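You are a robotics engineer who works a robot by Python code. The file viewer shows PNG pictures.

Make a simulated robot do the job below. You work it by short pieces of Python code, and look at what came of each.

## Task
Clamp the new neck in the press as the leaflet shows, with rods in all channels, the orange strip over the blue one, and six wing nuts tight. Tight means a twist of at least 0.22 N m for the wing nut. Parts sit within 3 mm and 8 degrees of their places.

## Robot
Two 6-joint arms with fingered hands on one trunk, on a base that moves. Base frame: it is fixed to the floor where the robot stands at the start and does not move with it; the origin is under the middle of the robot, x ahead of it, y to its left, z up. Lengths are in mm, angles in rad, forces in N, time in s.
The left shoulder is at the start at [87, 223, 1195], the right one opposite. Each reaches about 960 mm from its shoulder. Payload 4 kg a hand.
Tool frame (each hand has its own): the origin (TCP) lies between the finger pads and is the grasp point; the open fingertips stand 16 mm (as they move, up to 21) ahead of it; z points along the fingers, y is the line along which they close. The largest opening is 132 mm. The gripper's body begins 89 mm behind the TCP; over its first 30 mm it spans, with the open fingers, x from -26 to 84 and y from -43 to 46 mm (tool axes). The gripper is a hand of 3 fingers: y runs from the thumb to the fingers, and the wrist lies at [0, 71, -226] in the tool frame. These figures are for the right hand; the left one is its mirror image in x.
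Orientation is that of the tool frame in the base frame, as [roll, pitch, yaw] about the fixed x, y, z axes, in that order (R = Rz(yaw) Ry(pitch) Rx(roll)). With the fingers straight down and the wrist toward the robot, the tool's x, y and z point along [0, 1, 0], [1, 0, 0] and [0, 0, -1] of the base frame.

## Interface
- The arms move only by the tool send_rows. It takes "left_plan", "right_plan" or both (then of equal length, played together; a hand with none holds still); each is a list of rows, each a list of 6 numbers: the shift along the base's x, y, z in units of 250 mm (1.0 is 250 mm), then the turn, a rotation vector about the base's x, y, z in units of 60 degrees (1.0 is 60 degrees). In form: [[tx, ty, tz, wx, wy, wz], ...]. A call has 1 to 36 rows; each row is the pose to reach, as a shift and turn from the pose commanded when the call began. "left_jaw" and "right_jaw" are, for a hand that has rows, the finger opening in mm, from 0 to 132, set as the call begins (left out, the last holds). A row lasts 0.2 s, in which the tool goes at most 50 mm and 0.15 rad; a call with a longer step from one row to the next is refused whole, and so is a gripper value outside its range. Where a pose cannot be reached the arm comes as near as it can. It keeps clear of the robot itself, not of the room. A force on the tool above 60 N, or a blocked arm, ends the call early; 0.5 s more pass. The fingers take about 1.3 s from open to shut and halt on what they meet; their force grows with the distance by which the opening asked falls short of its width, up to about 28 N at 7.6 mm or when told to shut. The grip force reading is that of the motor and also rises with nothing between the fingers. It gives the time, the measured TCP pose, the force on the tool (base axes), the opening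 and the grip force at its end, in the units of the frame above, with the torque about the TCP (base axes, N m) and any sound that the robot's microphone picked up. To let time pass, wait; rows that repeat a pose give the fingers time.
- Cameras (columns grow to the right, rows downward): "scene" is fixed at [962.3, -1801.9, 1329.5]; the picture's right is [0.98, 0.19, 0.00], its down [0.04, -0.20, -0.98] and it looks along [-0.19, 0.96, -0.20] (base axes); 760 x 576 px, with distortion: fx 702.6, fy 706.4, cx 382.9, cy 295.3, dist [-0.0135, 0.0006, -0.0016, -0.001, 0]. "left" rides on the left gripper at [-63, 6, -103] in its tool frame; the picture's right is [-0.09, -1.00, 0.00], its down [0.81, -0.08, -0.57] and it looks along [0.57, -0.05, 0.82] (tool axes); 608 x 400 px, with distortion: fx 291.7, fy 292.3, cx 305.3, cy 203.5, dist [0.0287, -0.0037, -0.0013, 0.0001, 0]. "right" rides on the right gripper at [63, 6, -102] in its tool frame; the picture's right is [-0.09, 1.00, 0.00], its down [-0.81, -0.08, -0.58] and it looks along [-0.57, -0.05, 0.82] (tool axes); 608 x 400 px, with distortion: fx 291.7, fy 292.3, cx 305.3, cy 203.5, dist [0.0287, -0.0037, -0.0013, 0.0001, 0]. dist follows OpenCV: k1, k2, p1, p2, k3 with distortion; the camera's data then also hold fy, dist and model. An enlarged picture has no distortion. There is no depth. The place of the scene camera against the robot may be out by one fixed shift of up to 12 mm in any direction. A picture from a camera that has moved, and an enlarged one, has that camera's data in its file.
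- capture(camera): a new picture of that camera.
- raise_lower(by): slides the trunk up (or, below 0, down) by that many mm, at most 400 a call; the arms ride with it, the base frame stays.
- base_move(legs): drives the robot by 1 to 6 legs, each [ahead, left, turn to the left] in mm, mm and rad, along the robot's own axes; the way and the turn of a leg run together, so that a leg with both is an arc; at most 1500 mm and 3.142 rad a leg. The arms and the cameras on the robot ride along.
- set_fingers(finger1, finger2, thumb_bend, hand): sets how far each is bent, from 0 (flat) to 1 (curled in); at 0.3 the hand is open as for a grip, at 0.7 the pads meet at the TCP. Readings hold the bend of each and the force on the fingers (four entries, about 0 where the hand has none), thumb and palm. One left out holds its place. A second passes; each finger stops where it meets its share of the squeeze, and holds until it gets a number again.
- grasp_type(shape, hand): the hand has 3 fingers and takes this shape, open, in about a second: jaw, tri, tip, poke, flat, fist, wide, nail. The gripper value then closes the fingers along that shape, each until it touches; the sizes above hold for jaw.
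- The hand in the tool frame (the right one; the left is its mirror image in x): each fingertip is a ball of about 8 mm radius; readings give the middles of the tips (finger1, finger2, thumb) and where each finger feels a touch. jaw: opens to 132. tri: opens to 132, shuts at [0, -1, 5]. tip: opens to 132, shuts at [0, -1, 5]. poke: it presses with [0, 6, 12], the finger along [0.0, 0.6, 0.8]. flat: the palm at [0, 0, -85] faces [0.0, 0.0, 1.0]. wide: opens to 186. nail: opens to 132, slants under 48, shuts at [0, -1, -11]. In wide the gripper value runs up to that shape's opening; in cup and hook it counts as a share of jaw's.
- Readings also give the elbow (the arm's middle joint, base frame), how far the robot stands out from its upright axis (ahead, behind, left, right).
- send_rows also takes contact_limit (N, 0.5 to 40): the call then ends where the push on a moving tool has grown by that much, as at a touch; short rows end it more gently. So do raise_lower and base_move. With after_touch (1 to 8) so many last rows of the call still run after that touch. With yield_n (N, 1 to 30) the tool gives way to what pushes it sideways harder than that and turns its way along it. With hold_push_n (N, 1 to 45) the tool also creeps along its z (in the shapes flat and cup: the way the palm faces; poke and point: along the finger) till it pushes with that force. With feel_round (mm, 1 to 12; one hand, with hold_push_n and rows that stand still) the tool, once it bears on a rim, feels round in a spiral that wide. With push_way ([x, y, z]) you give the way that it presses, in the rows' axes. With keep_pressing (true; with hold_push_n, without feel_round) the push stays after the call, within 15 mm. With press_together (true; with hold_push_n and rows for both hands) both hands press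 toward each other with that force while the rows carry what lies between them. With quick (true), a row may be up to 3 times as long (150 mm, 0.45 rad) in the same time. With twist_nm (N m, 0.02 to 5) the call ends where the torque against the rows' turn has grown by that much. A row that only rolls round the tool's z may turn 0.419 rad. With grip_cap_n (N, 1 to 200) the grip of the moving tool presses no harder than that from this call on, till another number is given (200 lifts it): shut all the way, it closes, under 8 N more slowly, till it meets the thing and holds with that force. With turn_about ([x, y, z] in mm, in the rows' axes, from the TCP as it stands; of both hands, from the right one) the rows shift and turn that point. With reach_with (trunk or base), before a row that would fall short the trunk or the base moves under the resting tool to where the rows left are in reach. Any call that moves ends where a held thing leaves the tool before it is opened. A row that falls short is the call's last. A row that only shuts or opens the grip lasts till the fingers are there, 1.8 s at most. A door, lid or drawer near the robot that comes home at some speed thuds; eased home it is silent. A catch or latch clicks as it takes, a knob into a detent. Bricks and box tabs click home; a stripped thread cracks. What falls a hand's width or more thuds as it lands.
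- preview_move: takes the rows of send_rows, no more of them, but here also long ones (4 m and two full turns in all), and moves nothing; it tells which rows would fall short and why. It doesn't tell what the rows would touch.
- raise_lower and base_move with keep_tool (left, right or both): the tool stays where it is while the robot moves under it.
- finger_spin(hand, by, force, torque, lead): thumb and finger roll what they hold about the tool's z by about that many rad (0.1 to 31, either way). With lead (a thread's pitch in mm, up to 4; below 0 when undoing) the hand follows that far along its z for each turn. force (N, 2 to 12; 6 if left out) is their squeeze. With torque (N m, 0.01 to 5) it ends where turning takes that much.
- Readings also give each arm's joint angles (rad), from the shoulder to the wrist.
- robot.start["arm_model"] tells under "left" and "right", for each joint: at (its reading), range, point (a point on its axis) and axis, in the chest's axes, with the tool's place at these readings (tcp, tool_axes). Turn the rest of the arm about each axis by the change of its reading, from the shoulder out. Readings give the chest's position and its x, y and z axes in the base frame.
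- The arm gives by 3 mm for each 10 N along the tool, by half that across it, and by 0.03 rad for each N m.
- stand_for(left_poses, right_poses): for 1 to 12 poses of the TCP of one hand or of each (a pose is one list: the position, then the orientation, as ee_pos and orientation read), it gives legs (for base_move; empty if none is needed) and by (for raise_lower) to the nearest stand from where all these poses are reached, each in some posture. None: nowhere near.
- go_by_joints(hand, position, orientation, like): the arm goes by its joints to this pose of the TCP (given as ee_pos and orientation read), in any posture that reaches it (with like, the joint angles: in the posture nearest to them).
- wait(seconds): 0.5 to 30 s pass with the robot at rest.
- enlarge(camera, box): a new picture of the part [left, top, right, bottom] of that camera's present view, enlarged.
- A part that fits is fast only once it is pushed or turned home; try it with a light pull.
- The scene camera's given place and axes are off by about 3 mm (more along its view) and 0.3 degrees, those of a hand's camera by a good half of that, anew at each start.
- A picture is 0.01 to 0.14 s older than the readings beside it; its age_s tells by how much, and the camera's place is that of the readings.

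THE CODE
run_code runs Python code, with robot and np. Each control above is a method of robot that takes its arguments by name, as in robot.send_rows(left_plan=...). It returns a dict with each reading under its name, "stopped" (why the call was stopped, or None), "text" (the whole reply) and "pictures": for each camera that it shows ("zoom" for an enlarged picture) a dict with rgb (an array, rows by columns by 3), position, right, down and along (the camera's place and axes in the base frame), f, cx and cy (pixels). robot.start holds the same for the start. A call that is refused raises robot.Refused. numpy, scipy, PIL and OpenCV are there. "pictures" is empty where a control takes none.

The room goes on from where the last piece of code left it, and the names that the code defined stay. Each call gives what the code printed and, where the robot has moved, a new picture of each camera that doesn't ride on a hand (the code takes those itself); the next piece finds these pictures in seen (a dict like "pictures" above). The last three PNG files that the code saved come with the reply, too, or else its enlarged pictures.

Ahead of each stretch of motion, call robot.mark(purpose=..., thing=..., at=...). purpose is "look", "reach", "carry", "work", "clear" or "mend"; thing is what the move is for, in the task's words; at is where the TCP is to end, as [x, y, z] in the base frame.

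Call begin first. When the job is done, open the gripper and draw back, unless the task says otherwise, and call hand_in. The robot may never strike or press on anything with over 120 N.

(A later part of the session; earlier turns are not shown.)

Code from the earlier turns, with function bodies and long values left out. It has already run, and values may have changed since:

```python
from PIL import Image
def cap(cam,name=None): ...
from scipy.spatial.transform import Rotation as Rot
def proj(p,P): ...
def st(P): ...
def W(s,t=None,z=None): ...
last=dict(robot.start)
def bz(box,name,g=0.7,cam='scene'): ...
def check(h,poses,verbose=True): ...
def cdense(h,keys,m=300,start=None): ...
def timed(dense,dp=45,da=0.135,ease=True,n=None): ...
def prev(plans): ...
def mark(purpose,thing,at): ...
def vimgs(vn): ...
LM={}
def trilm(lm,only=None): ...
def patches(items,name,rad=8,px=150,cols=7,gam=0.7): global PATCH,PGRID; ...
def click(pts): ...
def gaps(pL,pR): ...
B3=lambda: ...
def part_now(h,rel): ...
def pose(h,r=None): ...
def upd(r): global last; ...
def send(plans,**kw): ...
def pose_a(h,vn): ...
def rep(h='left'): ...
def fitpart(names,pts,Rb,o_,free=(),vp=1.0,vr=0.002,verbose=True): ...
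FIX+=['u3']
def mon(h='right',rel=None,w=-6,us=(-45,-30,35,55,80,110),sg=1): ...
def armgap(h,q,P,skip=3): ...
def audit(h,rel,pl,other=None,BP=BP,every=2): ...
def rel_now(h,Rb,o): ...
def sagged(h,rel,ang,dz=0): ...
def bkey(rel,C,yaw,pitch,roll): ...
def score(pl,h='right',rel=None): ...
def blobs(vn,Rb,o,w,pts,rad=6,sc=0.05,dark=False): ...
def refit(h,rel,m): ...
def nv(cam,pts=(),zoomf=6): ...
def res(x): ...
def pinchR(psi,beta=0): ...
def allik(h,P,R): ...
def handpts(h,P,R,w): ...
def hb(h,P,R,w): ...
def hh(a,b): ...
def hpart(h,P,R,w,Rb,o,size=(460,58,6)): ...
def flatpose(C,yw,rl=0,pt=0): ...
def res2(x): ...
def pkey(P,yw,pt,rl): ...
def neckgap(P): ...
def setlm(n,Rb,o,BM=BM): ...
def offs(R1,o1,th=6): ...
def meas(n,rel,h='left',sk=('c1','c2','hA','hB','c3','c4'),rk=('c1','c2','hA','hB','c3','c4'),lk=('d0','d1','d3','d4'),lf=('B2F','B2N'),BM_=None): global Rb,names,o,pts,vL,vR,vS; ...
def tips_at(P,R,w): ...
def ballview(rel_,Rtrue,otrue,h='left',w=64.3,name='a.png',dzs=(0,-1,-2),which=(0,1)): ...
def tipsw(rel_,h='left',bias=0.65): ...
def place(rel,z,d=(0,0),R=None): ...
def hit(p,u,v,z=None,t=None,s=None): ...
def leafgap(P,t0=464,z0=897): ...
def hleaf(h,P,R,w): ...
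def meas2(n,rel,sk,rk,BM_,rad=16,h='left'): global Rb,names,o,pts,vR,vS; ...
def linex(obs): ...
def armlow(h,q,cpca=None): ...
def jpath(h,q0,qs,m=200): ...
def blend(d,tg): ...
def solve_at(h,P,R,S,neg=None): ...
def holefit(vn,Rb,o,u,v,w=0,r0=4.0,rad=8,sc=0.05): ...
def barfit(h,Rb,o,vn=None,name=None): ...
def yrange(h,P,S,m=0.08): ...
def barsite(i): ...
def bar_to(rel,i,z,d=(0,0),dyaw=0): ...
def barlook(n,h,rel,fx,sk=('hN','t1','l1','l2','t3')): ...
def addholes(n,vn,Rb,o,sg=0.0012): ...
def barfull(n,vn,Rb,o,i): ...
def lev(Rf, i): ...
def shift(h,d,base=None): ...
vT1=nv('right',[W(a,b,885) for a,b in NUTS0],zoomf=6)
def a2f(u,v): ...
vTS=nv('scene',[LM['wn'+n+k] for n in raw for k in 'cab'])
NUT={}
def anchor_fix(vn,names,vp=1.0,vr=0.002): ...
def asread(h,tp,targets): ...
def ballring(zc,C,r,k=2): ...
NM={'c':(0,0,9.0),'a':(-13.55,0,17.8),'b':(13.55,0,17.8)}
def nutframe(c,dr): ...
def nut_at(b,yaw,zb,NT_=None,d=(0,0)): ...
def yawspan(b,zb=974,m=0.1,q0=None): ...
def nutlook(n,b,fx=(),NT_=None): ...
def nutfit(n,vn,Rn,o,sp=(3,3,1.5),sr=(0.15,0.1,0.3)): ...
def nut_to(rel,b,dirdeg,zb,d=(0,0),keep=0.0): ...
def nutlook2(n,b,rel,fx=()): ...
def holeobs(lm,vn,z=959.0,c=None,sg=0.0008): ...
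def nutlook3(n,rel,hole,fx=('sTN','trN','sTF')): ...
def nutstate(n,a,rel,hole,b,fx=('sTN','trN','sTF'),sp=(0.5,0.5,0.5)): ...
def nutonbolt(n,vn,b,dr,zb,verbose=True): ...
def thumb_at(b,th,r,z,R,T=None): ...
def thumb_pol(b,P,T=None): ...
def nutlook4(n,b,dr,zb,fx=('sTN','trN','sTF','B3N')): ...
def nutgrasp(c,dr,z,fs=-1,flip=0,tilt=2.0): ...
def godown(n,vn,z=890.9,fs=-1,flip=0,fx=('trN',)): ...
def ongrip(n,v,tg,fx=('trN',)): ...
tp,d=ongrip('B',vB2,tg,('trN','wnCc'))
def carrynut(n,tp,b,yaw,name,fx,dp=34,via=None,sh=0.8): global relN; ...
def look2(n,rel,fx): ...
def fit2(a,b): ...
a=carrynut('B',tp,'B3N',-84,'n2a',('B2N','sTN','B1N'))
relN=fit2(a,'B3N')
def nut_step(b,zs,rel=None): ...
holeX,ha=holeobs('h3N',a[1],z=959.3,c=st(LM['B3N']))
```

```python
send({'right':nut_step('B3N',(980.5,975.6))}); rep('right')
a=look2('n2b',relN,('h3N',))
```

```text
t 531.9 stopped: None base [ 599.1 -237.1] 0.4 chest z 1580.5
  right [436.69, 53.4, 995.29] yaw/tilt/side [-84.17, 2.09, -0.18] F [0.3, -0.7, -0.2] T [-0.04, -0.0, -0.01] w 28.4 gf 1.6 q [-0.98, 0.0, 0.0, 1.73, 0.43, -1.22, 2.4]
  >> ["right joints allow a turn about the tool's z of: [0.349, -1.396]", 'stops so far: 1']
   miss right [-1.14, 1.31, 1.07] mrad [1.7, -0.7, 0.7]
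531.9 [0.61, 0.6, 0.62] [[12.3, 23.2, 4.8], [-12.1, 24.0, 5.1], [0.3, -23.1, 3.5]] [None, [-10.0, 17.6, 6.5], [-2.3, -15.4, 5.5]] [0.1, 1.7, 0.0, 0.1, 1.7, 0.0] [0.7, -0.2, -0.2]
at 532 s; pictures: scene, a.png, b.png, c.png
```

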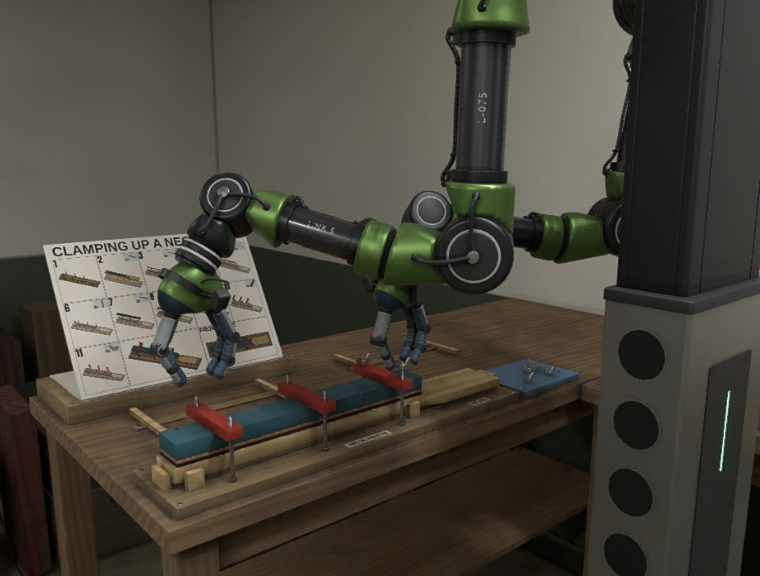

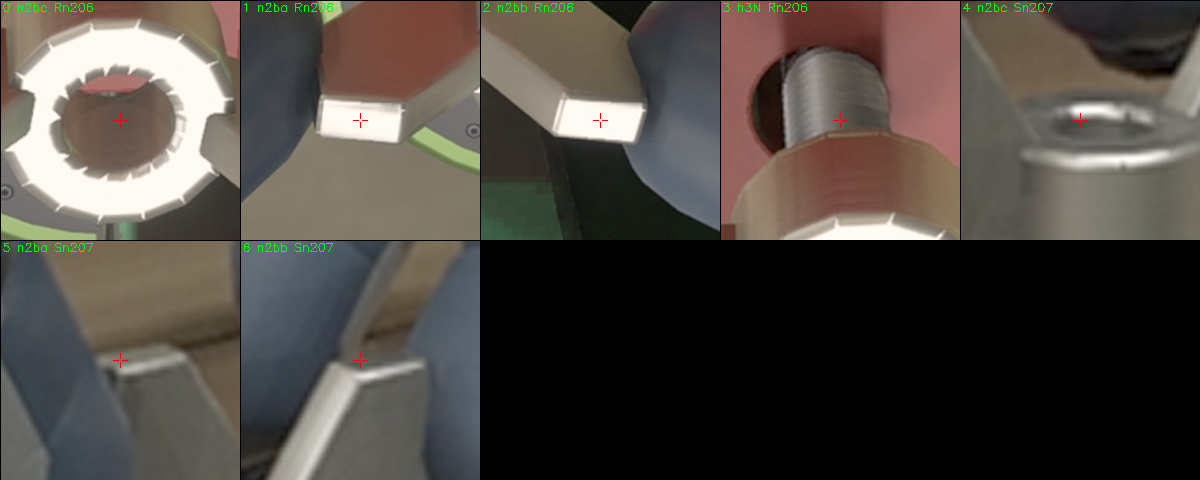

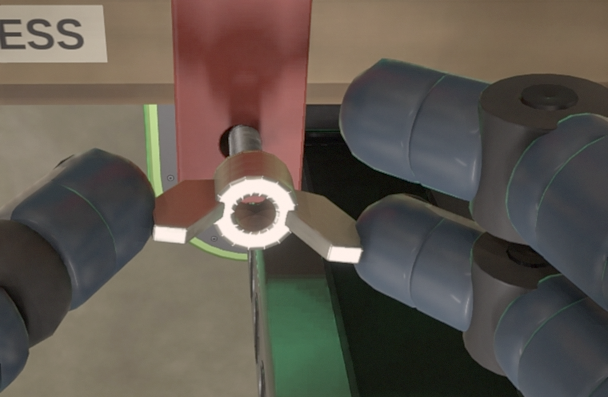

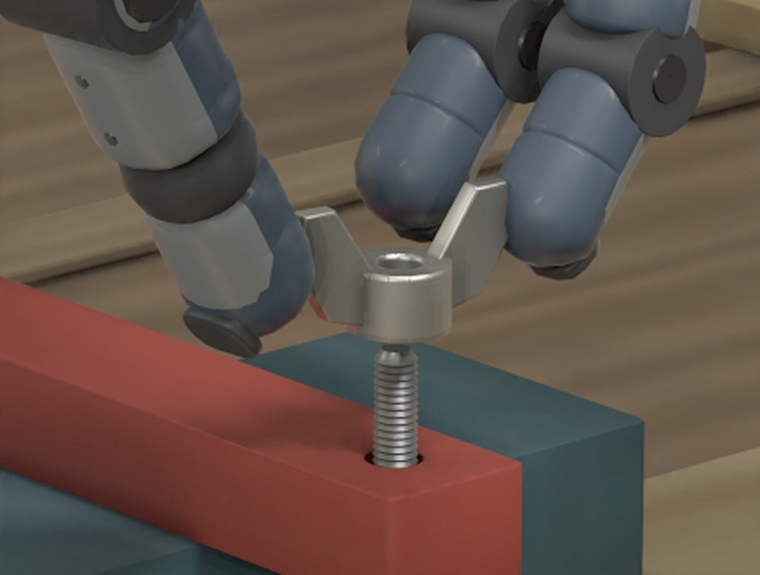

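```python
click([(118,120),(360,119),(599,120),(1104,120),(146,357),(382,365)]); print(holeobs('h3N',a[1],z=959.3)[1])
FIX=set(FIX)|{'h1N','h1F','h2N','h2F','h3N','h3F'} if isinstance(FIX,(set,list,tuple)) else FIX
relN=fit2(a,'B3N')
```

```text
[-1.1  0.6  4.1]
res [0.1, 0.1, -0.3, 0.3, 0.3, 0.3, -0.7, 0.2, -0.1, -0.2, 0.4, -0.3, -0.1, -0.2] {'Rn206': [1.11, 0.51, 0.2]}
off bolt [0.55, 0.27, 2.77] axis [0.003, -0.034, 0.999] dir -8.8 in tool [-5.13, 0.29, 18.7]
at 532 s; pictures: none, as the robot has not moved
```

```python
send({'right':nut_step('B3N',(975.8,973.5,970.5,968))},contact_limit=1.5); rep('right')
bz([220,110,440,255],'b.png',cam='right'); bz([372,345,432,390],'c.png')
```

```text
t 533.3 stopped: None base [ 599.1 -237.1] 0.4 chest z 1580.5
  right [436.73, 52.14, 987.26] yaw/tilt/side [-84.15, 1.89, -0.13] F [0.1, 0.6, 0.8] T [0.04, -0.05, -0.02] w 28.4 gf 1.6 q [-0.98, 0.0, 0.0, 1.7, 0.43, -1.2, 2.4]
  >> ["right joints allow a turn about the tool's z of: [0.349, -1.396]", 'stops so far: 1']
   miss right [0.59, -0.99, 0.74] mrad [-1.4, 3.3, 0.2]
533.3 [0.61, 0.6, 0.62] [[12.3, 23.2, 4.8], [-12.1, 24.0, 5.1], [0.3, -23.1, 3.5]] [None, [-9.4, 17.6, 6.5], [-1.7, -15.2, 5.4]] [0.0, 1.8, 0.0, 0.1, 1.5, 0.0] [-0.4, 0.4, 0.8]
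at 533 s; pictures: scene, b.png, c.png
```

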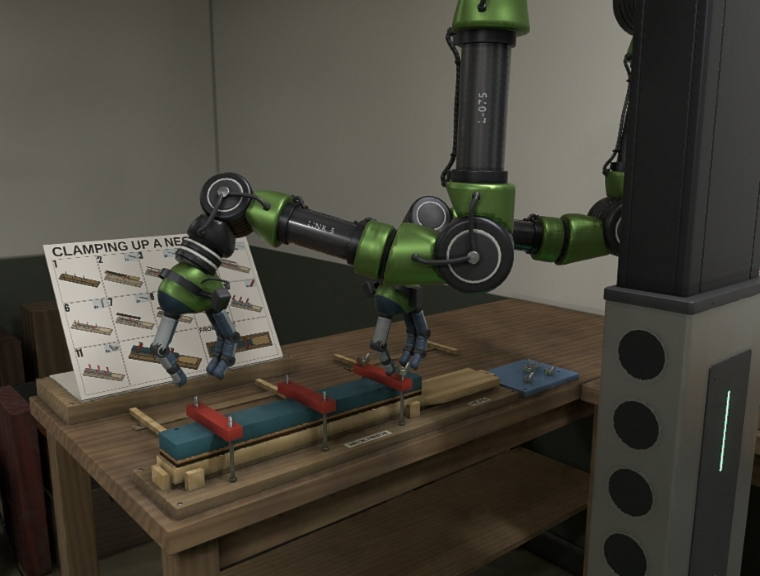

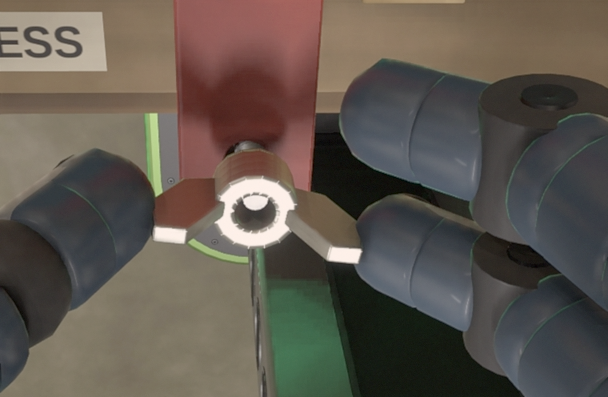

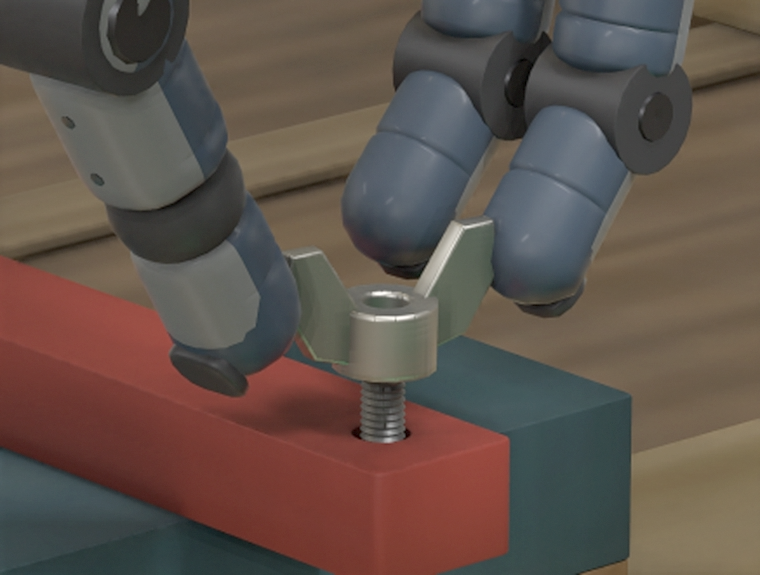

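```python
def spin(b,tp,wing,turns,z0=975.4,z1=974.0,r=17.8,entry=True,**kw):
    "tp: true tool pose now; wing: direction of the wing that the thumb will push"
    R=tp[1]; th0=wing+37; path=[]
    if entry: path=[thumb_at(b,wing+30,28,z0+3,R),thumb_at(b,wing+52,21,z0+0.5,R)]
    n=int(round(turns*12)); path+=[thumb_at(b,th0-30*i,r,z0+(z1-z0)*i/n,R) for i in range(0 if entry else 1,n+1)]
    pr=asread('right',tp,path); m,_=check('right',pr); assert m>0.03 and len(pr)<=36
    mark('work','wing nuts',pr[-1][0]); send({'right':pr},**kw); rep('right'); return th0-30*n
def nutpic(b,name='c.png'):
    u,v=proj(seen['scene'] if False else cap('scene'),LM[b]); return bz([int(u)-20,int(v)-14,int(u)+20,int(v)+16],name)
off=relN[0][0]-vimgs(a[1])[0]['position']
tp=(pose('right')[0]+B3()@np.array([0.2,0.0,0.0]),relN[0][1]); tp=(relN[0][0]+B3()@(np.r_[st(LM['B3N'])[:2],968.3]-relN[2]),relN[0][1])
mark('work','wing nuts',tp[0]); send({'right':[pose('right')]},right_jaw=50,grip_cap_n=12); z=nutpic('B3N','a.png')
print(thumb_pol('B3N',tp))
```

```text
t 534.5 stopped: None base [ 599.  -237.2] 0.4 chest z 1580.5
  right [436.24, 52.22, 987.53] yaw/tilt/side [-84.15, 1.86, -0.15] F [-0.2, 0.3, 1.2] T [0.04, 0.02, 0.02] w 49.0 gf 0.0 q [-0.98, 0.0, 0.0, 1.7, 0.43, -1.2, 2.4]
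  >> ["right joints allow a turn about the tool's z of: [0.349, -1.396]", 'stops so far: 1']
   miss right [-0.49, 0.08, 0.27] mrad [0.4, 0.6, -0.0]
(np.float64(177.6), np.float64(35.6), np.float64(980.9))
at 535 s; pictures: scene, a.png
```

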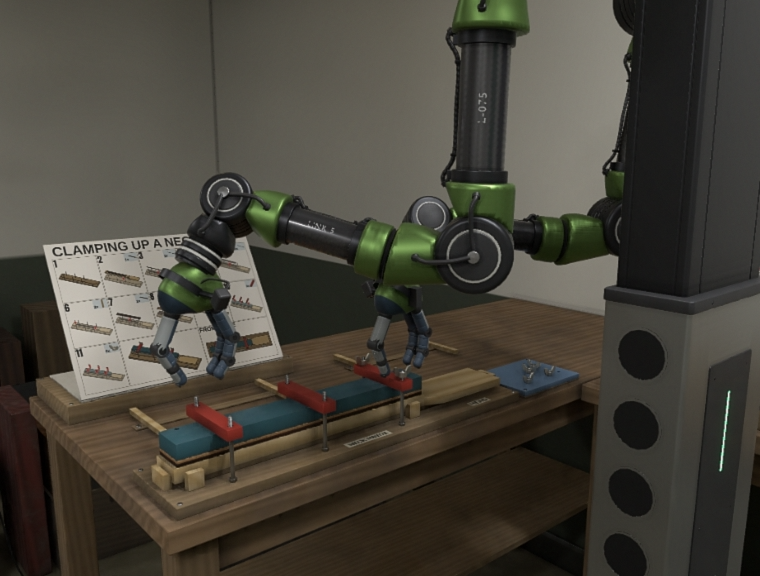

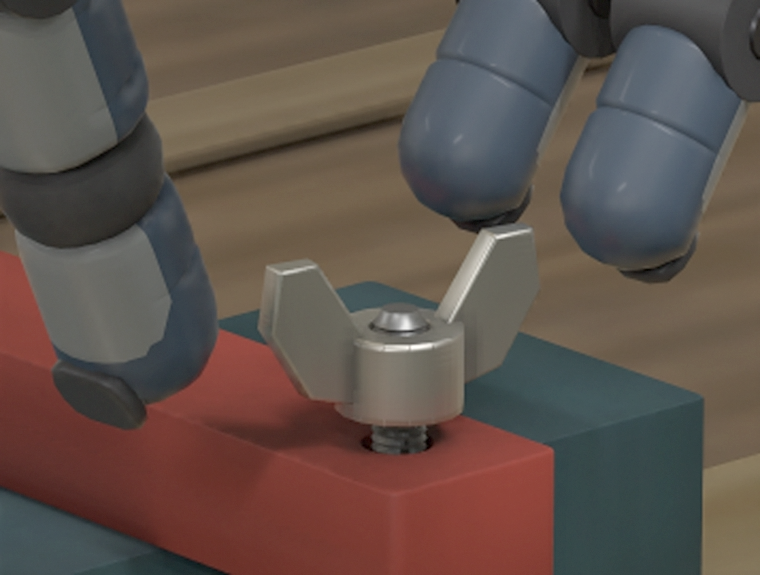

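```python
thE=spin('B3N',tp,171,2.5); print(thE); z=nutpic('B3N','a.png'); bz([150,130,370,275],'b.png',cam='right')
```

```text
right: 33 rows, min margin 0.60 at 0, max dq 0.04, elbow z>= 1205, end q [-0.87, -0.1, 0.0, 1.79, 0.48, -1.23, 2.29]
t 541.7 stopped: None base [ 599.1 -237.1] 0.4 chest z 1580.5
  right [488.06, 59.18, 979.65] yaw/tilt/side [-84.18, 1.96, -0.22] F [-0.5, 2.0, 0.7] T [0.0, -0.02, -0.06] w 50.4 gf 0.0 q [-0.88, -0.09, 0.0, 1.79, 0.48, -1.23, 2.3]
  >> ["right joints allow a turn about the tool's z of: [0.524, -1.222]", 'stops so far: 1']
   miss right [0.49, 0.06, -0.94] mrad [1.4, -1.7, -0.3]
541.7 [0.55, 0.55, 0.55] [[12.2, 33.2, 4.7], [-12.1, 33.5, 6.7], [-0.1, -34.1, 3.7]] [None, None, [-8.0, -37.4, -0.6]] [0.0, 0.0, 0.0, 0.0, 1.5, 0.0] [-1.9, 0.9, 0.7]
-692
at 542 s; pictures: scene, a.png, b.png
```

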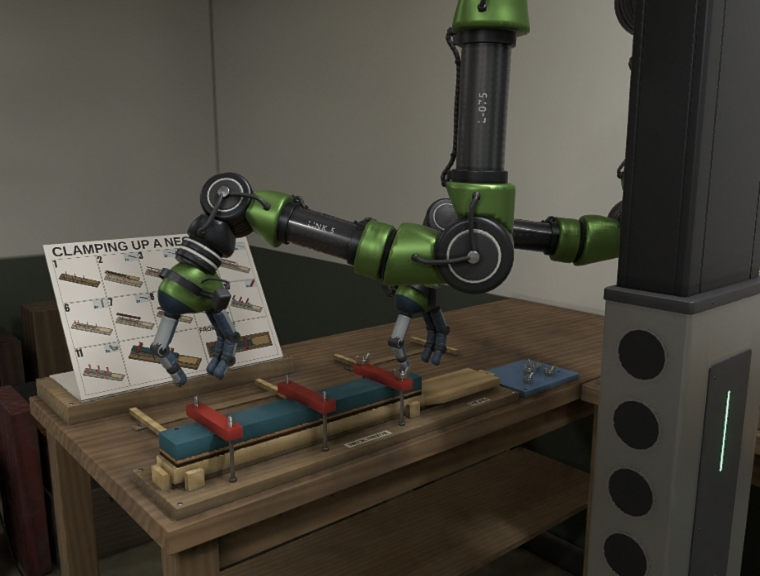

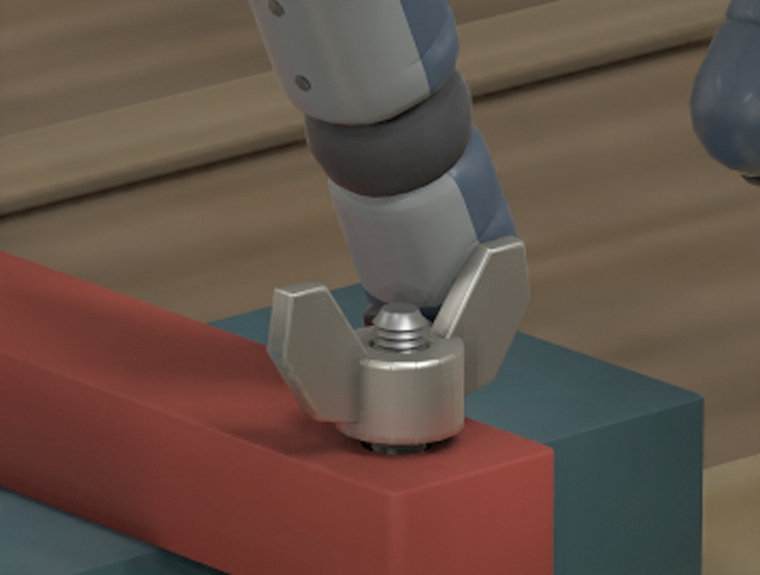

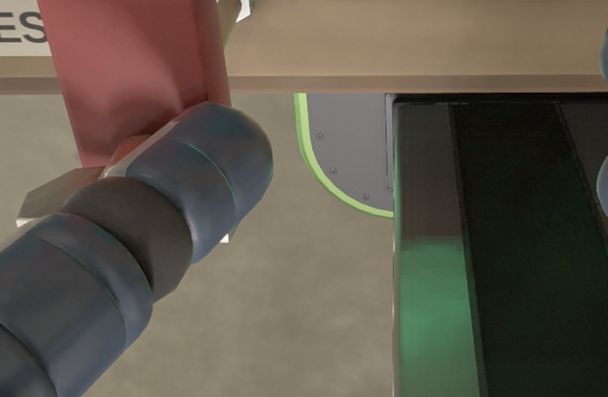

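```python
def arc(b,th0,steps,z=974.0,r=17.5,R=None,tp=None,**kw):
    "go on from the commanded thumb place (th0,r,z) by the given clockwise steps in degrees"
    R=R if R is not None else pose('right')[1]; tp=tp or thumb_at(b,th0,r,z,R); ths=th0-np.cumsum(steps)
    pr=asread('right',tp,[thumb_at(b,x,r,z,R) for x in ths]); m,_=check('right',pr); assert m>0.03
    mark('work','wing nuts',pr[-1][0]); r_=send({'right':pr},**kw); rep('right')
    th,rr,zz=thumb_pol(b,pose('right'),np.array(last['right_fingertips'][2])); F=B3().T@np.array(last['right_force']); a=np.deg2rad(th)
    print('thumb at',th,rr,zz,'planned end',ths[-1],'F',F.round(1),'|F|',np.hypot(*F[:2]).round(1)); tq(b); return th
def tq(b):
    t=last.get('right_touch'); p,R=pose('right'); F=np.array(last['right_force'],float); c=LM[b]
    M=np.array(last['right_torque'],float)+np.cross((p-c)/1000,F); print('   torque about bolt from wrist sensor %.3f'%M[2],end=' ')
    if t and t[2] is not None: X=p+R@np.array(t[2]); print('from touch point %.3f'%(np.cross((X-c)/1000,F)[2]),'touch r',np.hypot(*(X-c)[:2]).round(1),'z',X[2].round(1))
    else: print()
th=arc('B3N',thE,[15]*18+[7.5]*18,r=17.8,contact_limit=7); print(last['text'][:300]); z=nutpic('B3N','a.png')
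```

```text
right: 36 rows, min margin 0.62 at 9, max dq 0.02, elbow z>= 1205, end q [-0.9, -0.12, 0.0, 1.82, 0.47, -1.21, 2.32]
t 549.5 stopped: None base [ 599.1 -237.1] 0.4 chest z 1580.4
  right [490.36, 47.3, 979.94] yaw/tilt/side [-84.34, 1.93, -0.24] F [1.9, 2.8, 0.0] T [-0.02, 0.06, -0.11] w 49.2 gf 0.0 q [-0.9, -0.12, 0.0, 1.82, 0.47, -1.22, 2.32]
  >> ["right joints allow a turn about the tool's z of: [0.524, -1.222]", 'stops so far: 1']
   miss right [1.0, 1.69, 0.29] mrad [0.3, 0.6, -2.9]
549.5 [0.55, 0.55, 0.55] [[12.2, 33.2, 4.7], [-12.1, 33.5, 6.7], [0.0, -33.0, 3.7]] [None, None, [-3.5, -43.4, 0.6]] [0.0, 0.0, 0.1, 0.0, 3.1, 0.0] [-1.0, 3.2, 0.0]
thumb at -10.7 19.2 975.1 planned end -1097.0 F [1.9 2.8 0. ] |F| 3.4
   torque about bolt from wrist sensor 0.034 from touch point 0.040 touch r 11.9 z 977.9
clock: 549.5
left_ee_pos: [525.8, -924.6, 1029.7]
left_orientation: [3.11, 0.0, 2.474]
left_force: [0.3, 0.0, -0.6]
left_torque: [0.0, -0.04, -0.04]
left_width: 36.3
left_finger_force: 0.0
left_shape: jaw
left_bend: [0.59, 0.59, 0.59]
left_finger forces: [0.0, 0.0, 0.0, 0.0, 0.0, 0.0]
left_fingertip
at 550 s; pictures: scene, a.png
```

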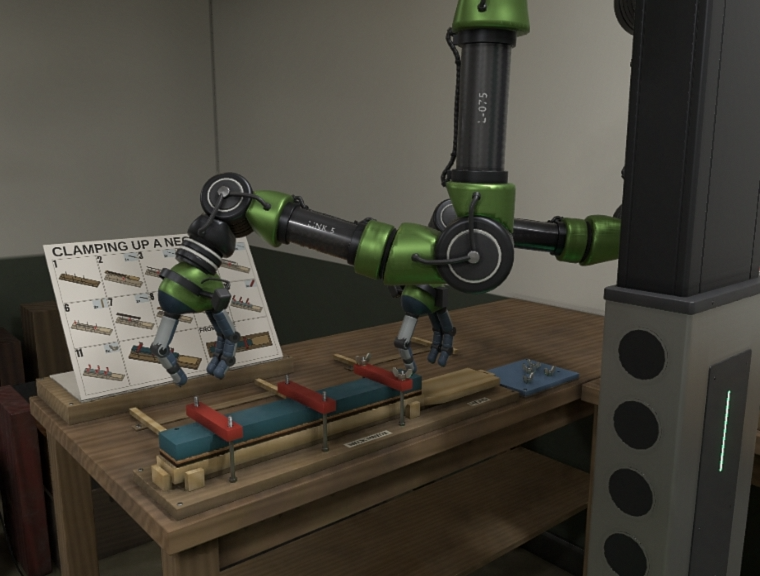

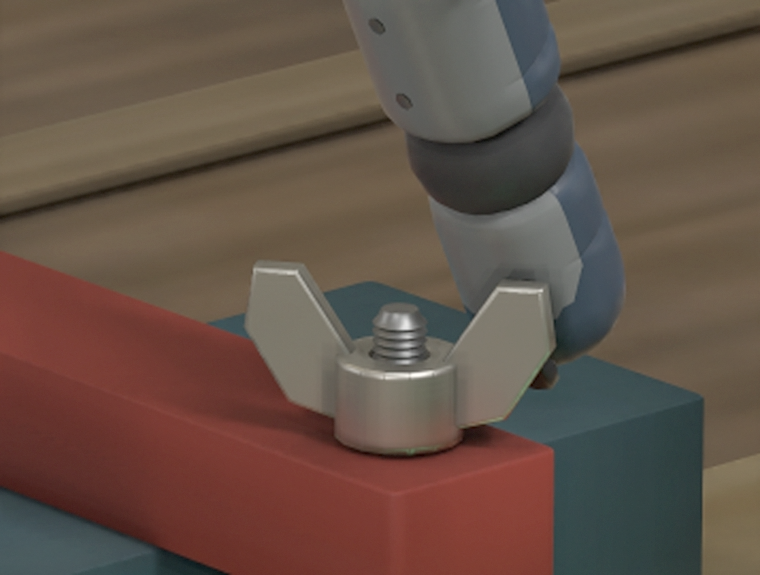

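```python
th=arc('B3N',-1097,[7.5]*36,r=17.8,contact_limit=6); z=nutpic('B3N','a.png'); bz([335,340,425,407],'c.png')
```

```text
right: 36 rows, min margin 0.62 at 13, max dq 0.01, elbow z>= 1204, end q [-0.87, -0.06, 0.0, 1.75, 0.48, -1.23, 2.29]
t 557.5 stopped: None base [ 599.1 -237.1] 0.4 chest z 1580.4
  right [477.5, 69.24, 978.59] yaw/tilt/side [-84.2, 2.0, -0.19] F [-1.9, 0.3, -0.3] T [0.0, 0.01, -0.05] w 50.0 gf 0.2 q [-0.88, -0.06, 0.0, 1.75, 0.48, -1.23, 2.29]
  >> ["right joints allow a turn about the tool's z of: [0.524, -1.222]", 'stops so far: 1']
   miss right [-1.04, -0.29, -1.35] mrad [-0.7, -1.2, 2.5]
557.5 [0.55, 0.55, 0.55] [[12.2, 33.2, 4.7], [-12.1, 33.5, 6.7], [0.6, -33.5, 4.3]] [None, None, [-4.9, -30.5, 4.2]] [0.0, 0.1, 0.1, 0.0, 2.2, 0.0] [-1.4, -1.3, -0.3]
thumb at 73.7 19.6 973.1 planned end -1367.0 F [-1.9  0.3 -0.3] |F| 1.9
   torque about bolt from wrist sensor 0.002 from touch point 0.028 touch r 16.4 z 973.3
at 558 s; pictures: scene, a.png, c.png
```

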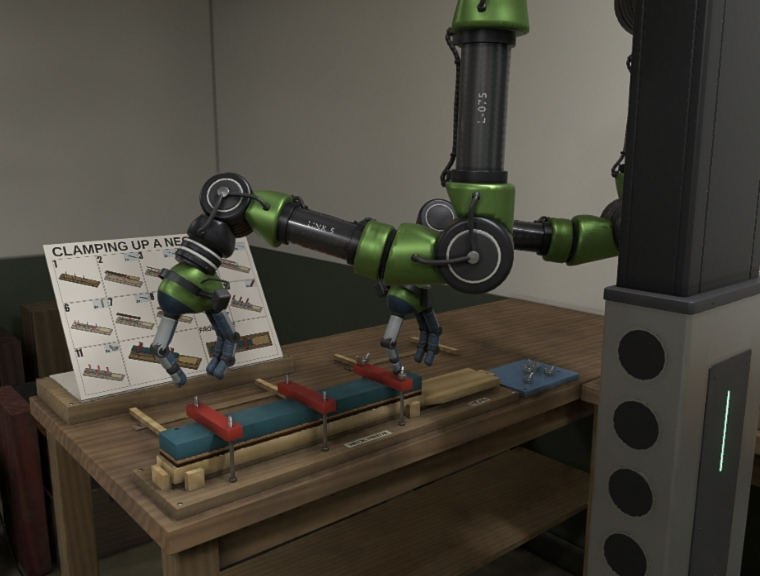

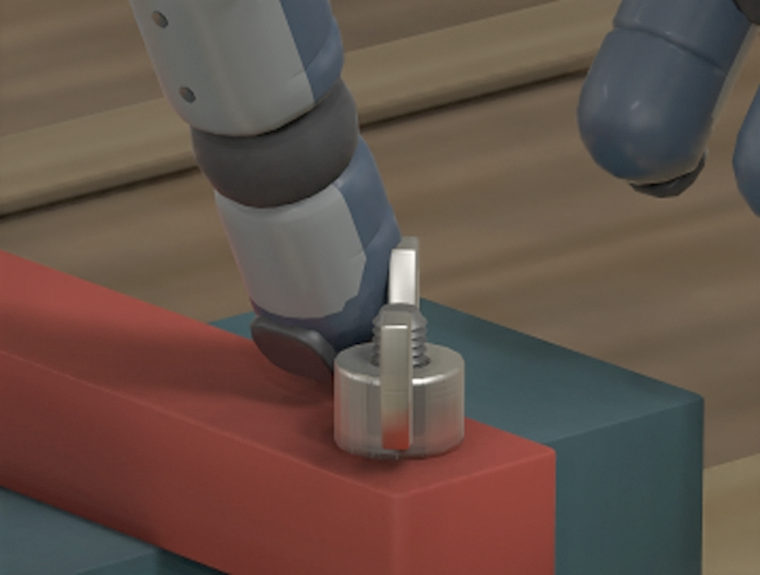

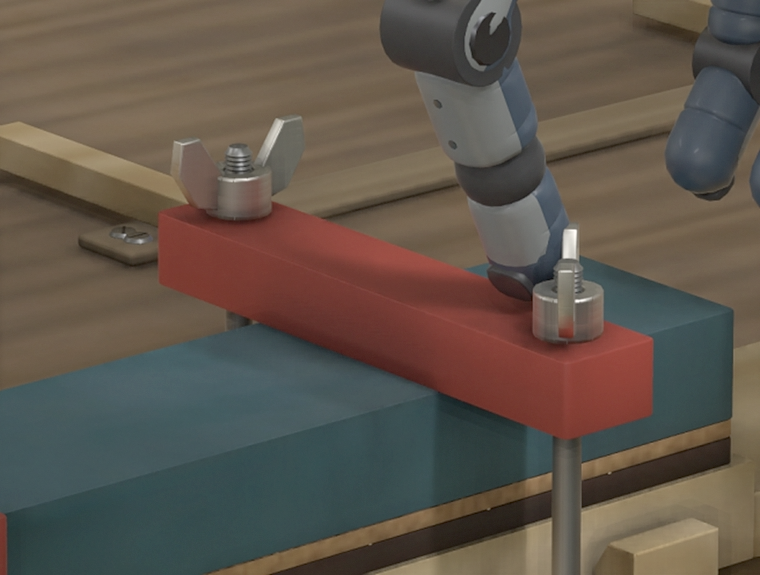

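```python
th=arc('B3N',-1367,[7.5]*36,r=17.8,contact_limit=6); print(last['stopped']); z=nutpic('B3N','a.png'); bz([335,340,425,407],'c.png')
```

```text
right: 36 rows, min margin 0.62 at 25, max dq 0.01, elbow z>= 1205, end q [-0.93, -0.03, 0.0, 1.72, 0.46, -1.2, 2.34]
t 561.9 stopped: stopped in row 18 (right hand): the force on the tool changed by as much as was asked; the commanded pose now lies on the row's line, as far along as the tool got base [ 599.  -237.3] 0.4 chest z 1578.7
  right [486.74, 38.46, 980.54] yaw/tilt/side [-84.12, 1.85, -0.23] F [3.9, 0.2, 2.4] T [-0.02, 0.12, 0.01] w 50.0 gf 0.1 q [-0.93, -0.13, 0.0, 1.82, 0.46, -1.21, 2.34]
  >> ["right joints allow a turn about the tool's z of: [0.524, -1.222]", 'stops so far: 1', "stopped in row 18 (right hand): the force on the tool changed by as much as was asked; the commanded pose now lies on the row's line, as far along as the tool got"]
   miss right [31.46, -18.96, 1.95] mrad [0.5, 2.6, 1.4]
561.9 [0.55, 0.55, 0.55] [[12.2, 33.2, 4.7], [-12.1, 33.5, 6.7], [-0.2, -34.4, 5.2]] [None, None, [-0.2, -46.0, 1.2]] [0.0, 0.1, 0.0, 0.0, 4.5, 0.1] [2.3, 3.2, 2.4]
thumb at -42.7 19.0 974.2 planned end -1637.0 F [3.9 0.2 2.4] |F| 3.9
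   torque about bolt from wrist sensor 0.055 from touch point 0.056 touch r 14.3 z 977.9
stopped in row 18 (right hand): the force on the tool changed by as much as was asked; the commanded pose now lies on the row's line, as far along as the tool got
at 562 s; pictures: scene, a.png, c.png
```

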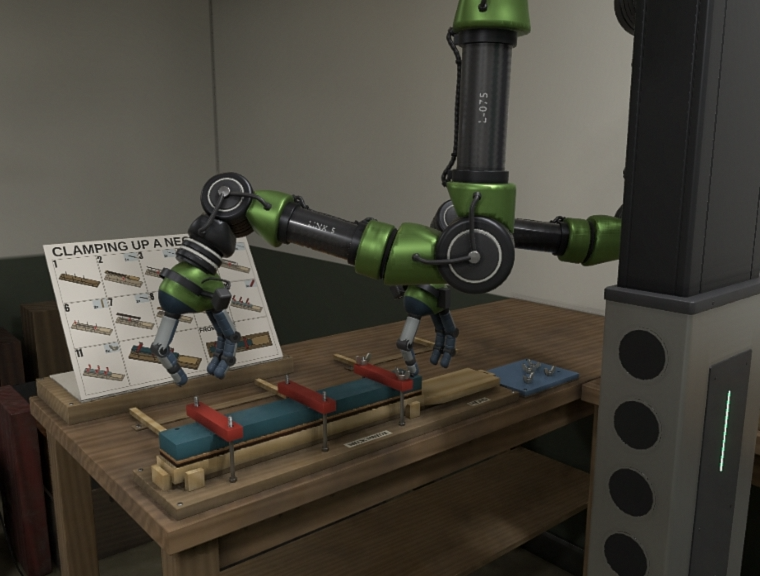

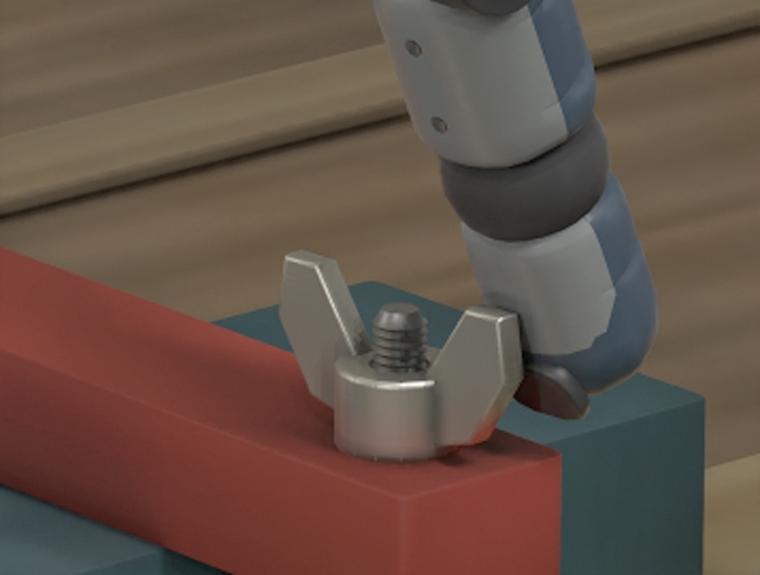

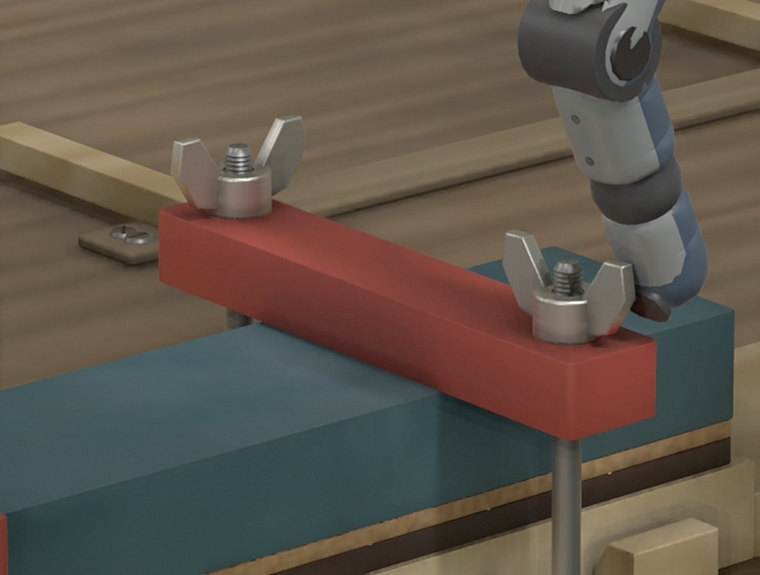

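```python
def tonut(n,fs=-1,flip=0,back=(0,0),fx=('trN',),zmid=1018):
    hv=nutgrasp(*NUT[n],908,fs,flip); p0=st(pose('right')[0]); R0=pose('right')[1]; e=st(hv[0])
    Rm=lambda f: Rot.from_rotvec(f*Rot.from_matrix(hv[1]@R0.T).as_rotvec()).as_matrix()@R0
    u=(e-p0)*[1,1,0]; L=np.linalg.norm(u); u/=L
    kR=[(W(p0+[back[0],back[1],6]),R0),(W(p0+[back[0],back[1],26]),R0),(W(*(p0+u*45)[:2],zmid),Rm(45/L))]
    if p0[0]<400: kR.append((W(*(p0+u*(500-p0[0]))[:2],zmid),Rm((500-p0[0])/L)))
    kR+=[(W(e-u*55+[0,0,58]),Rm(0.9)),hv]
    pr=timed(cdense('right',kR)); m,_=check('right',pr); g=gaps([],pr); print([st(x[0]).round().tolist() for x in pr])
    if g>12 and m>0.03 and prev({'right':pr}):
        mark('reach','wing nuts',hv[0]); send({'right':pr},right_jaw=44)
        v=nv('right',[LM['wn'+n+k] for k in 'cab']+[LM[k] for k in fx],zoomf=5)
        patches([('wn'+n+k,v) for k in 'cab']+[(k,v) for k in fx],'a.png',rad=7,px=200,cols=6); Image.fromarray(vimgs(v)[0]['rgb']).save('b.png'); return v
# refresh D,E,F from all views
for n in 'DEF':
    for k in 'cab':
        LM['wn'+n+k]=trilm('wn'+n+k,only=(vT1,vTS))+B3()@np.array([0.85,0.6,0])
    P=[st(LM['wn'+n+k]) for k in 'cab']; NUT[n]=((P[0]+(P[1]+P[2])/2)/2,NUT[n][1]); print(n,NUT[n])
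vC=tonut('C',back=(3,1),fx=('trN','wnDc','wnFa'))
```

```text
D (array([844.2,  95.8, 886.7]), np.float64(-78.41779869552064))
E (array([876. , 108.7, 886.6]), np.float64(-90.09402734623907))
F (array([864.2,  58.1, 886.7]), np.float64(-2.359262493283332))
  right: 10 rows, min margin 0.28 at 7, max dq 0.18, elbow z>= 1203, end q [0.15, -0.36, 0.0, 1.81, 0.61, -1.72, 1.16]
  arm gap 109 at 0
[[490.0, 39.0, 1005.0], [528.0, 42.0, 1018.0], [570.0, 45.0, 1016.0], [612.0, 48.0, 1009.0], [653.0, 52.0, 998.0], [693.0, 55.0, 985.0], [732.0, 58.0, 968.0], [765.0, 61.0, 942.0], [783.0, 62.0, 918.0], [791.0, 63.0, 908.0]]
every row is in reach
t 564.7 stopped: None base [ 599.  -237.2] 0.4 chest z 1578.7
  right [788.99, 63.51, 906.31] yaw/tilt/side [-74.12, 2.26, -0.06] F [0.5, -0.1, 0.0] T [0.02, 0.01, -0.02] w 44.3 gf 0.1 q [0.13, -0.36, 0.0, 1.8, 0.61, -1.71, 1.17]
  >> ["right joints allow a turn about the tool's z of: [1.571, -0.524]", 'stops so far: 1']
   miss right [-1.54, 0.51, -1.69] mrad [2.2, -4.1, 1.5]
at 565 s; pictures: scene, a.png, b.png
```

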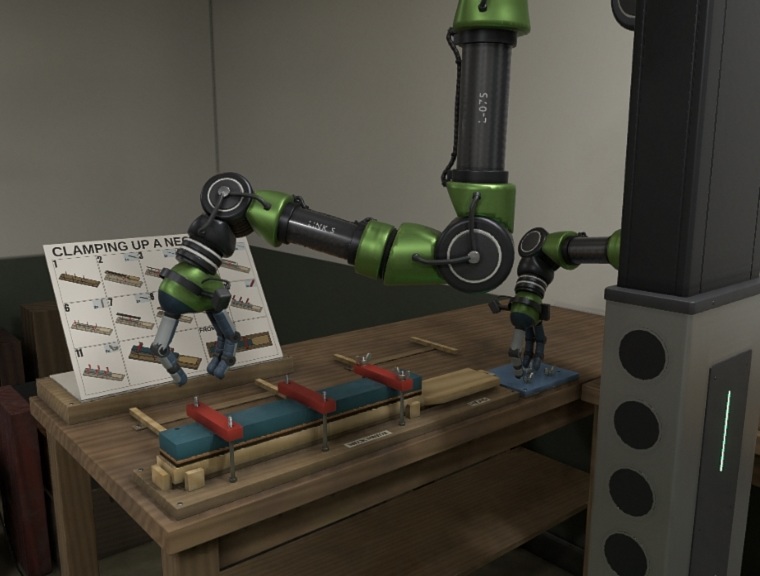

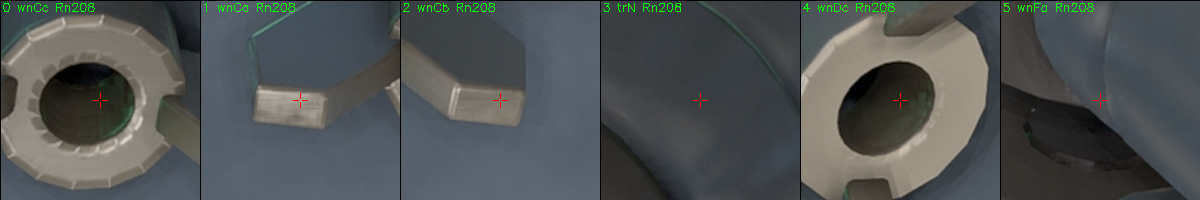

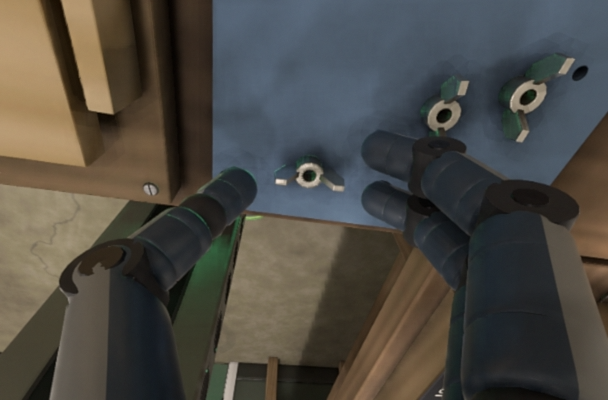

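```python
click([(87,104),(290,107),(485,107),(886,109)]); anchor_fix(vC,('wnCc','wnCa','wnCb','wnDc'))
vC2,tg=godown('C',vC,z=890.6,fx=('sTN','wnDc','wnEc'))
```

```text
Rn208 4 pts [0.16, -0.88, -0.41] [-0.1, 0.5, -0.8] res [0.3, 1.2, -0.9, -0.4, 1.0, -0.4, -0.4, -0.3]
t 566.1 stopped: None base [ 599.1 -237.1] 0.4 chest z 1578.7
  right [790.66, 62.51, 890.72] yaw/tilt/side [-74.23, 1.93, 0.3] F [0.2, -0.1, -0.9] T [-0.01, -0.02, -0.03] w 44.3 gf 0.1 q [0.14, -0.35, 0.0, 1.75, 0.6, -1.69, 1.14]
  >> ["right joints allow a turn about the tool's z of: [1.571, -0.698]", 'stops so far: 1']
   miss right [0.85, 0.22, 0.25] mrad [-5.6, -0.3, 0.3]
566.1 [0.57, 0.57, 0.57] [[12.0, 29.9, 4.6], [-11.5, 30.0, 4.5], [1.6, -31.2, 4.1]] None [0.0, 0.0, 0.0, 0.1, 0.0, 0.0] [0.2, 0.1, -0.9]
at 566 s; pictures: scene, a.png, b.png
```

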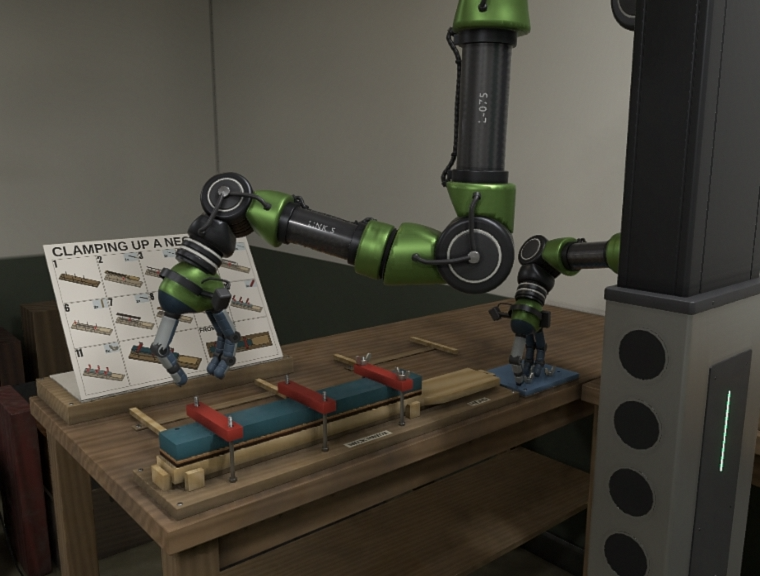

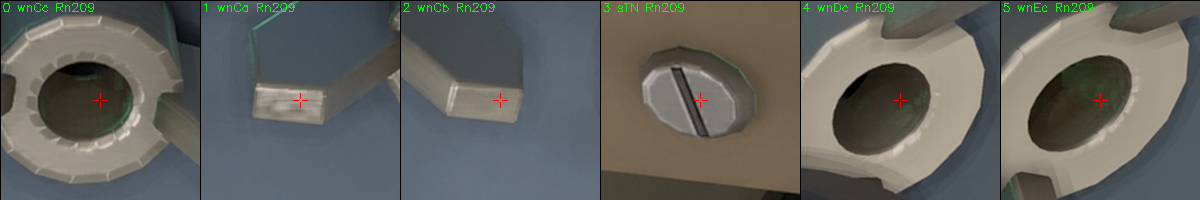

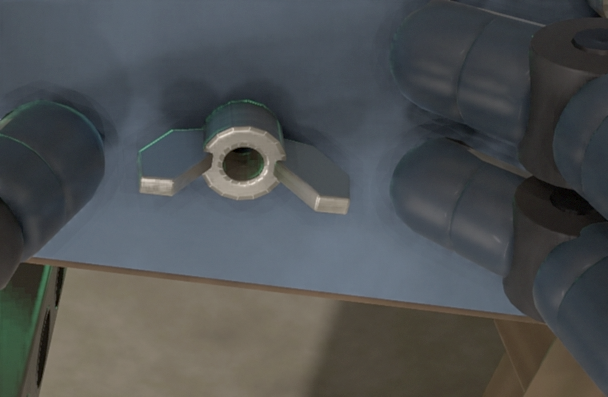

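```python
click([(85,101),(288,104),(484,103),(690,101),(881,109),(1079,103)]); tp,d=ongrip('C',vC2,tg,('sTN','wnDc','wnEc'))
def closenut(tp,d):
    y=(B3().T@tp[1])[:,1]; dd=d-0.7*y*[1,1,0]
    if np.linalg.norm(dd)<0.8: dd=dd*0
    send({'right':[shift('right',dd)]*(2 if dd.any() else 1)},right_jaw=28,grip_cap_n=4); rep('right'); bz([220,130,440,275],'b.png',cam='right')
    return (tp[0]+B3()@dd,tp[1]),(0.0 if dd.any() else 0.7)
tp,sh=closenut(tp,d)
```

```text
Rn209 6 pts [0.43, -0.89, -0.58] [-0.3, 0.3, -0.3] res [0.3, 0.9, -0.8, -0.7, 0.3, -0.3, 0.1, 0.5, 0.2, -2.1, -0.1, 1.4]
to go [-1.  -0.2 -0.5] rot [0.3 0.  0. ]
t 567.1 stopped: None base [ 599.1 -237.1] 0.4 chest z 1578.7
  right [790.02, 62.07, 890.8] yaw/tilt/side [-74.31, 1.93, 0.29] F [0.5, 0.0, 0.5] T [0.02, 0.0, -0.01] w 30.9 gf 4.0 q [0.14, -0.35, 0.0, 1.75, 0.6, -1.68, 1.14]
  >> ["right joints allow a turn about the tool's z of: [1.571, -0.698]", 'stops so far: 1']
   miss right [1.04, -0.09, 0.61] mrad [0.2, 0.0, -1.5]
567.1 [0.61, 0.6, 0.61] [[12.6, 22.9, 5.5], [-11.5, 24.1, 4.8], [0.0, -23.5, 4.3]] [None, [-10.2, 17.1, 5.4], [-2.0, -16.7, 4.8]] [0.0, 0.9, 0.0, 0.1, 0.8, 0.0] [0.3, 0.4, 0.5]
at 567 s; pictures: scene, b.png
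```

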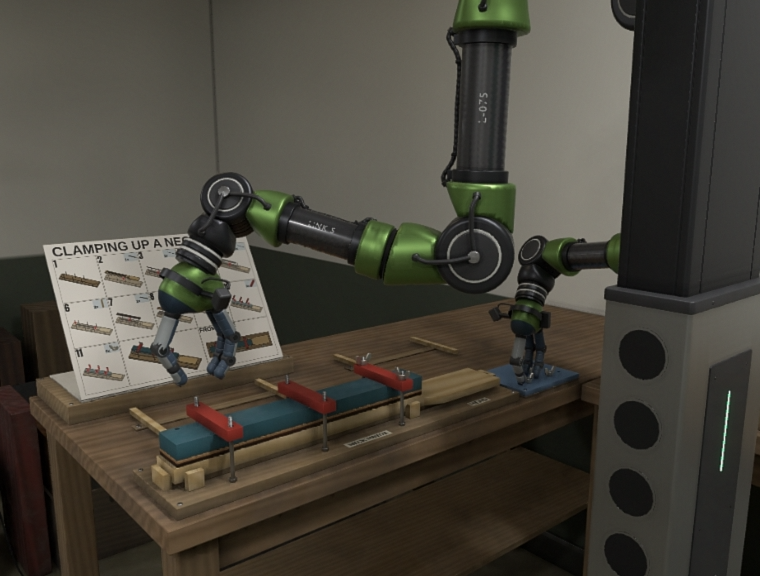

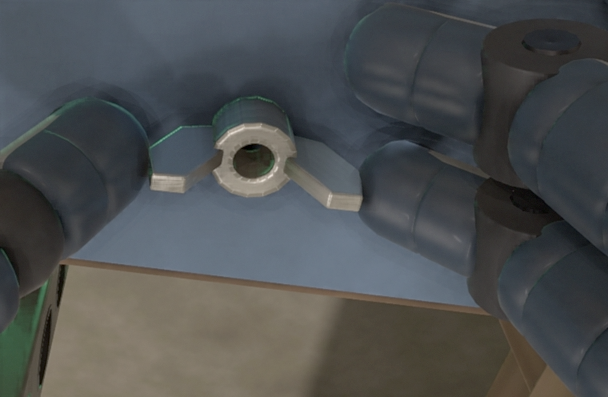

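```python
r=robot.wait(seconds=0.5); upd(r); rep('right'); f=last['right_finger forces']
if f[1]>1.5 and f[4]>1.5: a=carrynut('C',tp,'B2F',-80,'n3a',('B1N','B2N'),sh=0.2)
```

```text
567.6 [0.63, 0.6, 0.61] [[11.9, 20.2, 3.0], [-11.5, 24.1, 4.8], [0.5, -22.6, 3.2]] [None, [-9.5, 17.3, 5.1], [-1.9, -14.9, 4.0]] [0.0, 2.2, 0.0, 0.0, 2.1, 0.0] [0.5, 0.2, 0.4]
  right: 19 rows, min margin 0.25 at 1, max dq 0.15, elbow z>= 1203, end q [-0.97, 0.58, 0.0, 0.94, 0.52, -1.07, 2.23]
  arm gap 66 at 18
[285.8, 269.6, 245.7, 220.2, 195.0, 170.8, 146.8, 122.4, 99.9, 80.1, 57.0, 40.8, 31.5, 32.0, 49.8, 43.1, 27.7, 20.5, 21.1]
every row is in reach
t 572.2 stopped: None base [ 599.1 -237.1] 0.4 chest z 1579.0
  right [276.01, 156.49, 1003.95] yaw/tilt/side [-79.78, 2.1, -0.02] F [-0.8, 0.0, 0.2] T [-0.02, 0.01, 0.02] w 30.3 gf 3.8 q [-0.98, 0.58, 0.0, 0.95, 0.51, -1.07, 2.23]
  >> ["right joints allow a turn about the tool's z of: [0.524, -0.698]", 'stops so far: 1']
   miss right [-1.35, -1.36, -0.66] mrad [6.4, -1.7, 4.0]
572.2 [0.63, 0.6, 0.61] [[11.9, 20.2, 3.0], [-11.5, 24.1, 4.8], [0.5, -22.6, 3.2]] [None, [-10.0, 18.9, 4.8], [-2.1, -15.0, 4.9]] [0.0, 2.0, 0.0, 0.0, 2.0, 0.0] [-0.5, -0.6, 0.2]
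at 572 s; pictures: scene, a.png, b.png, c.png
```

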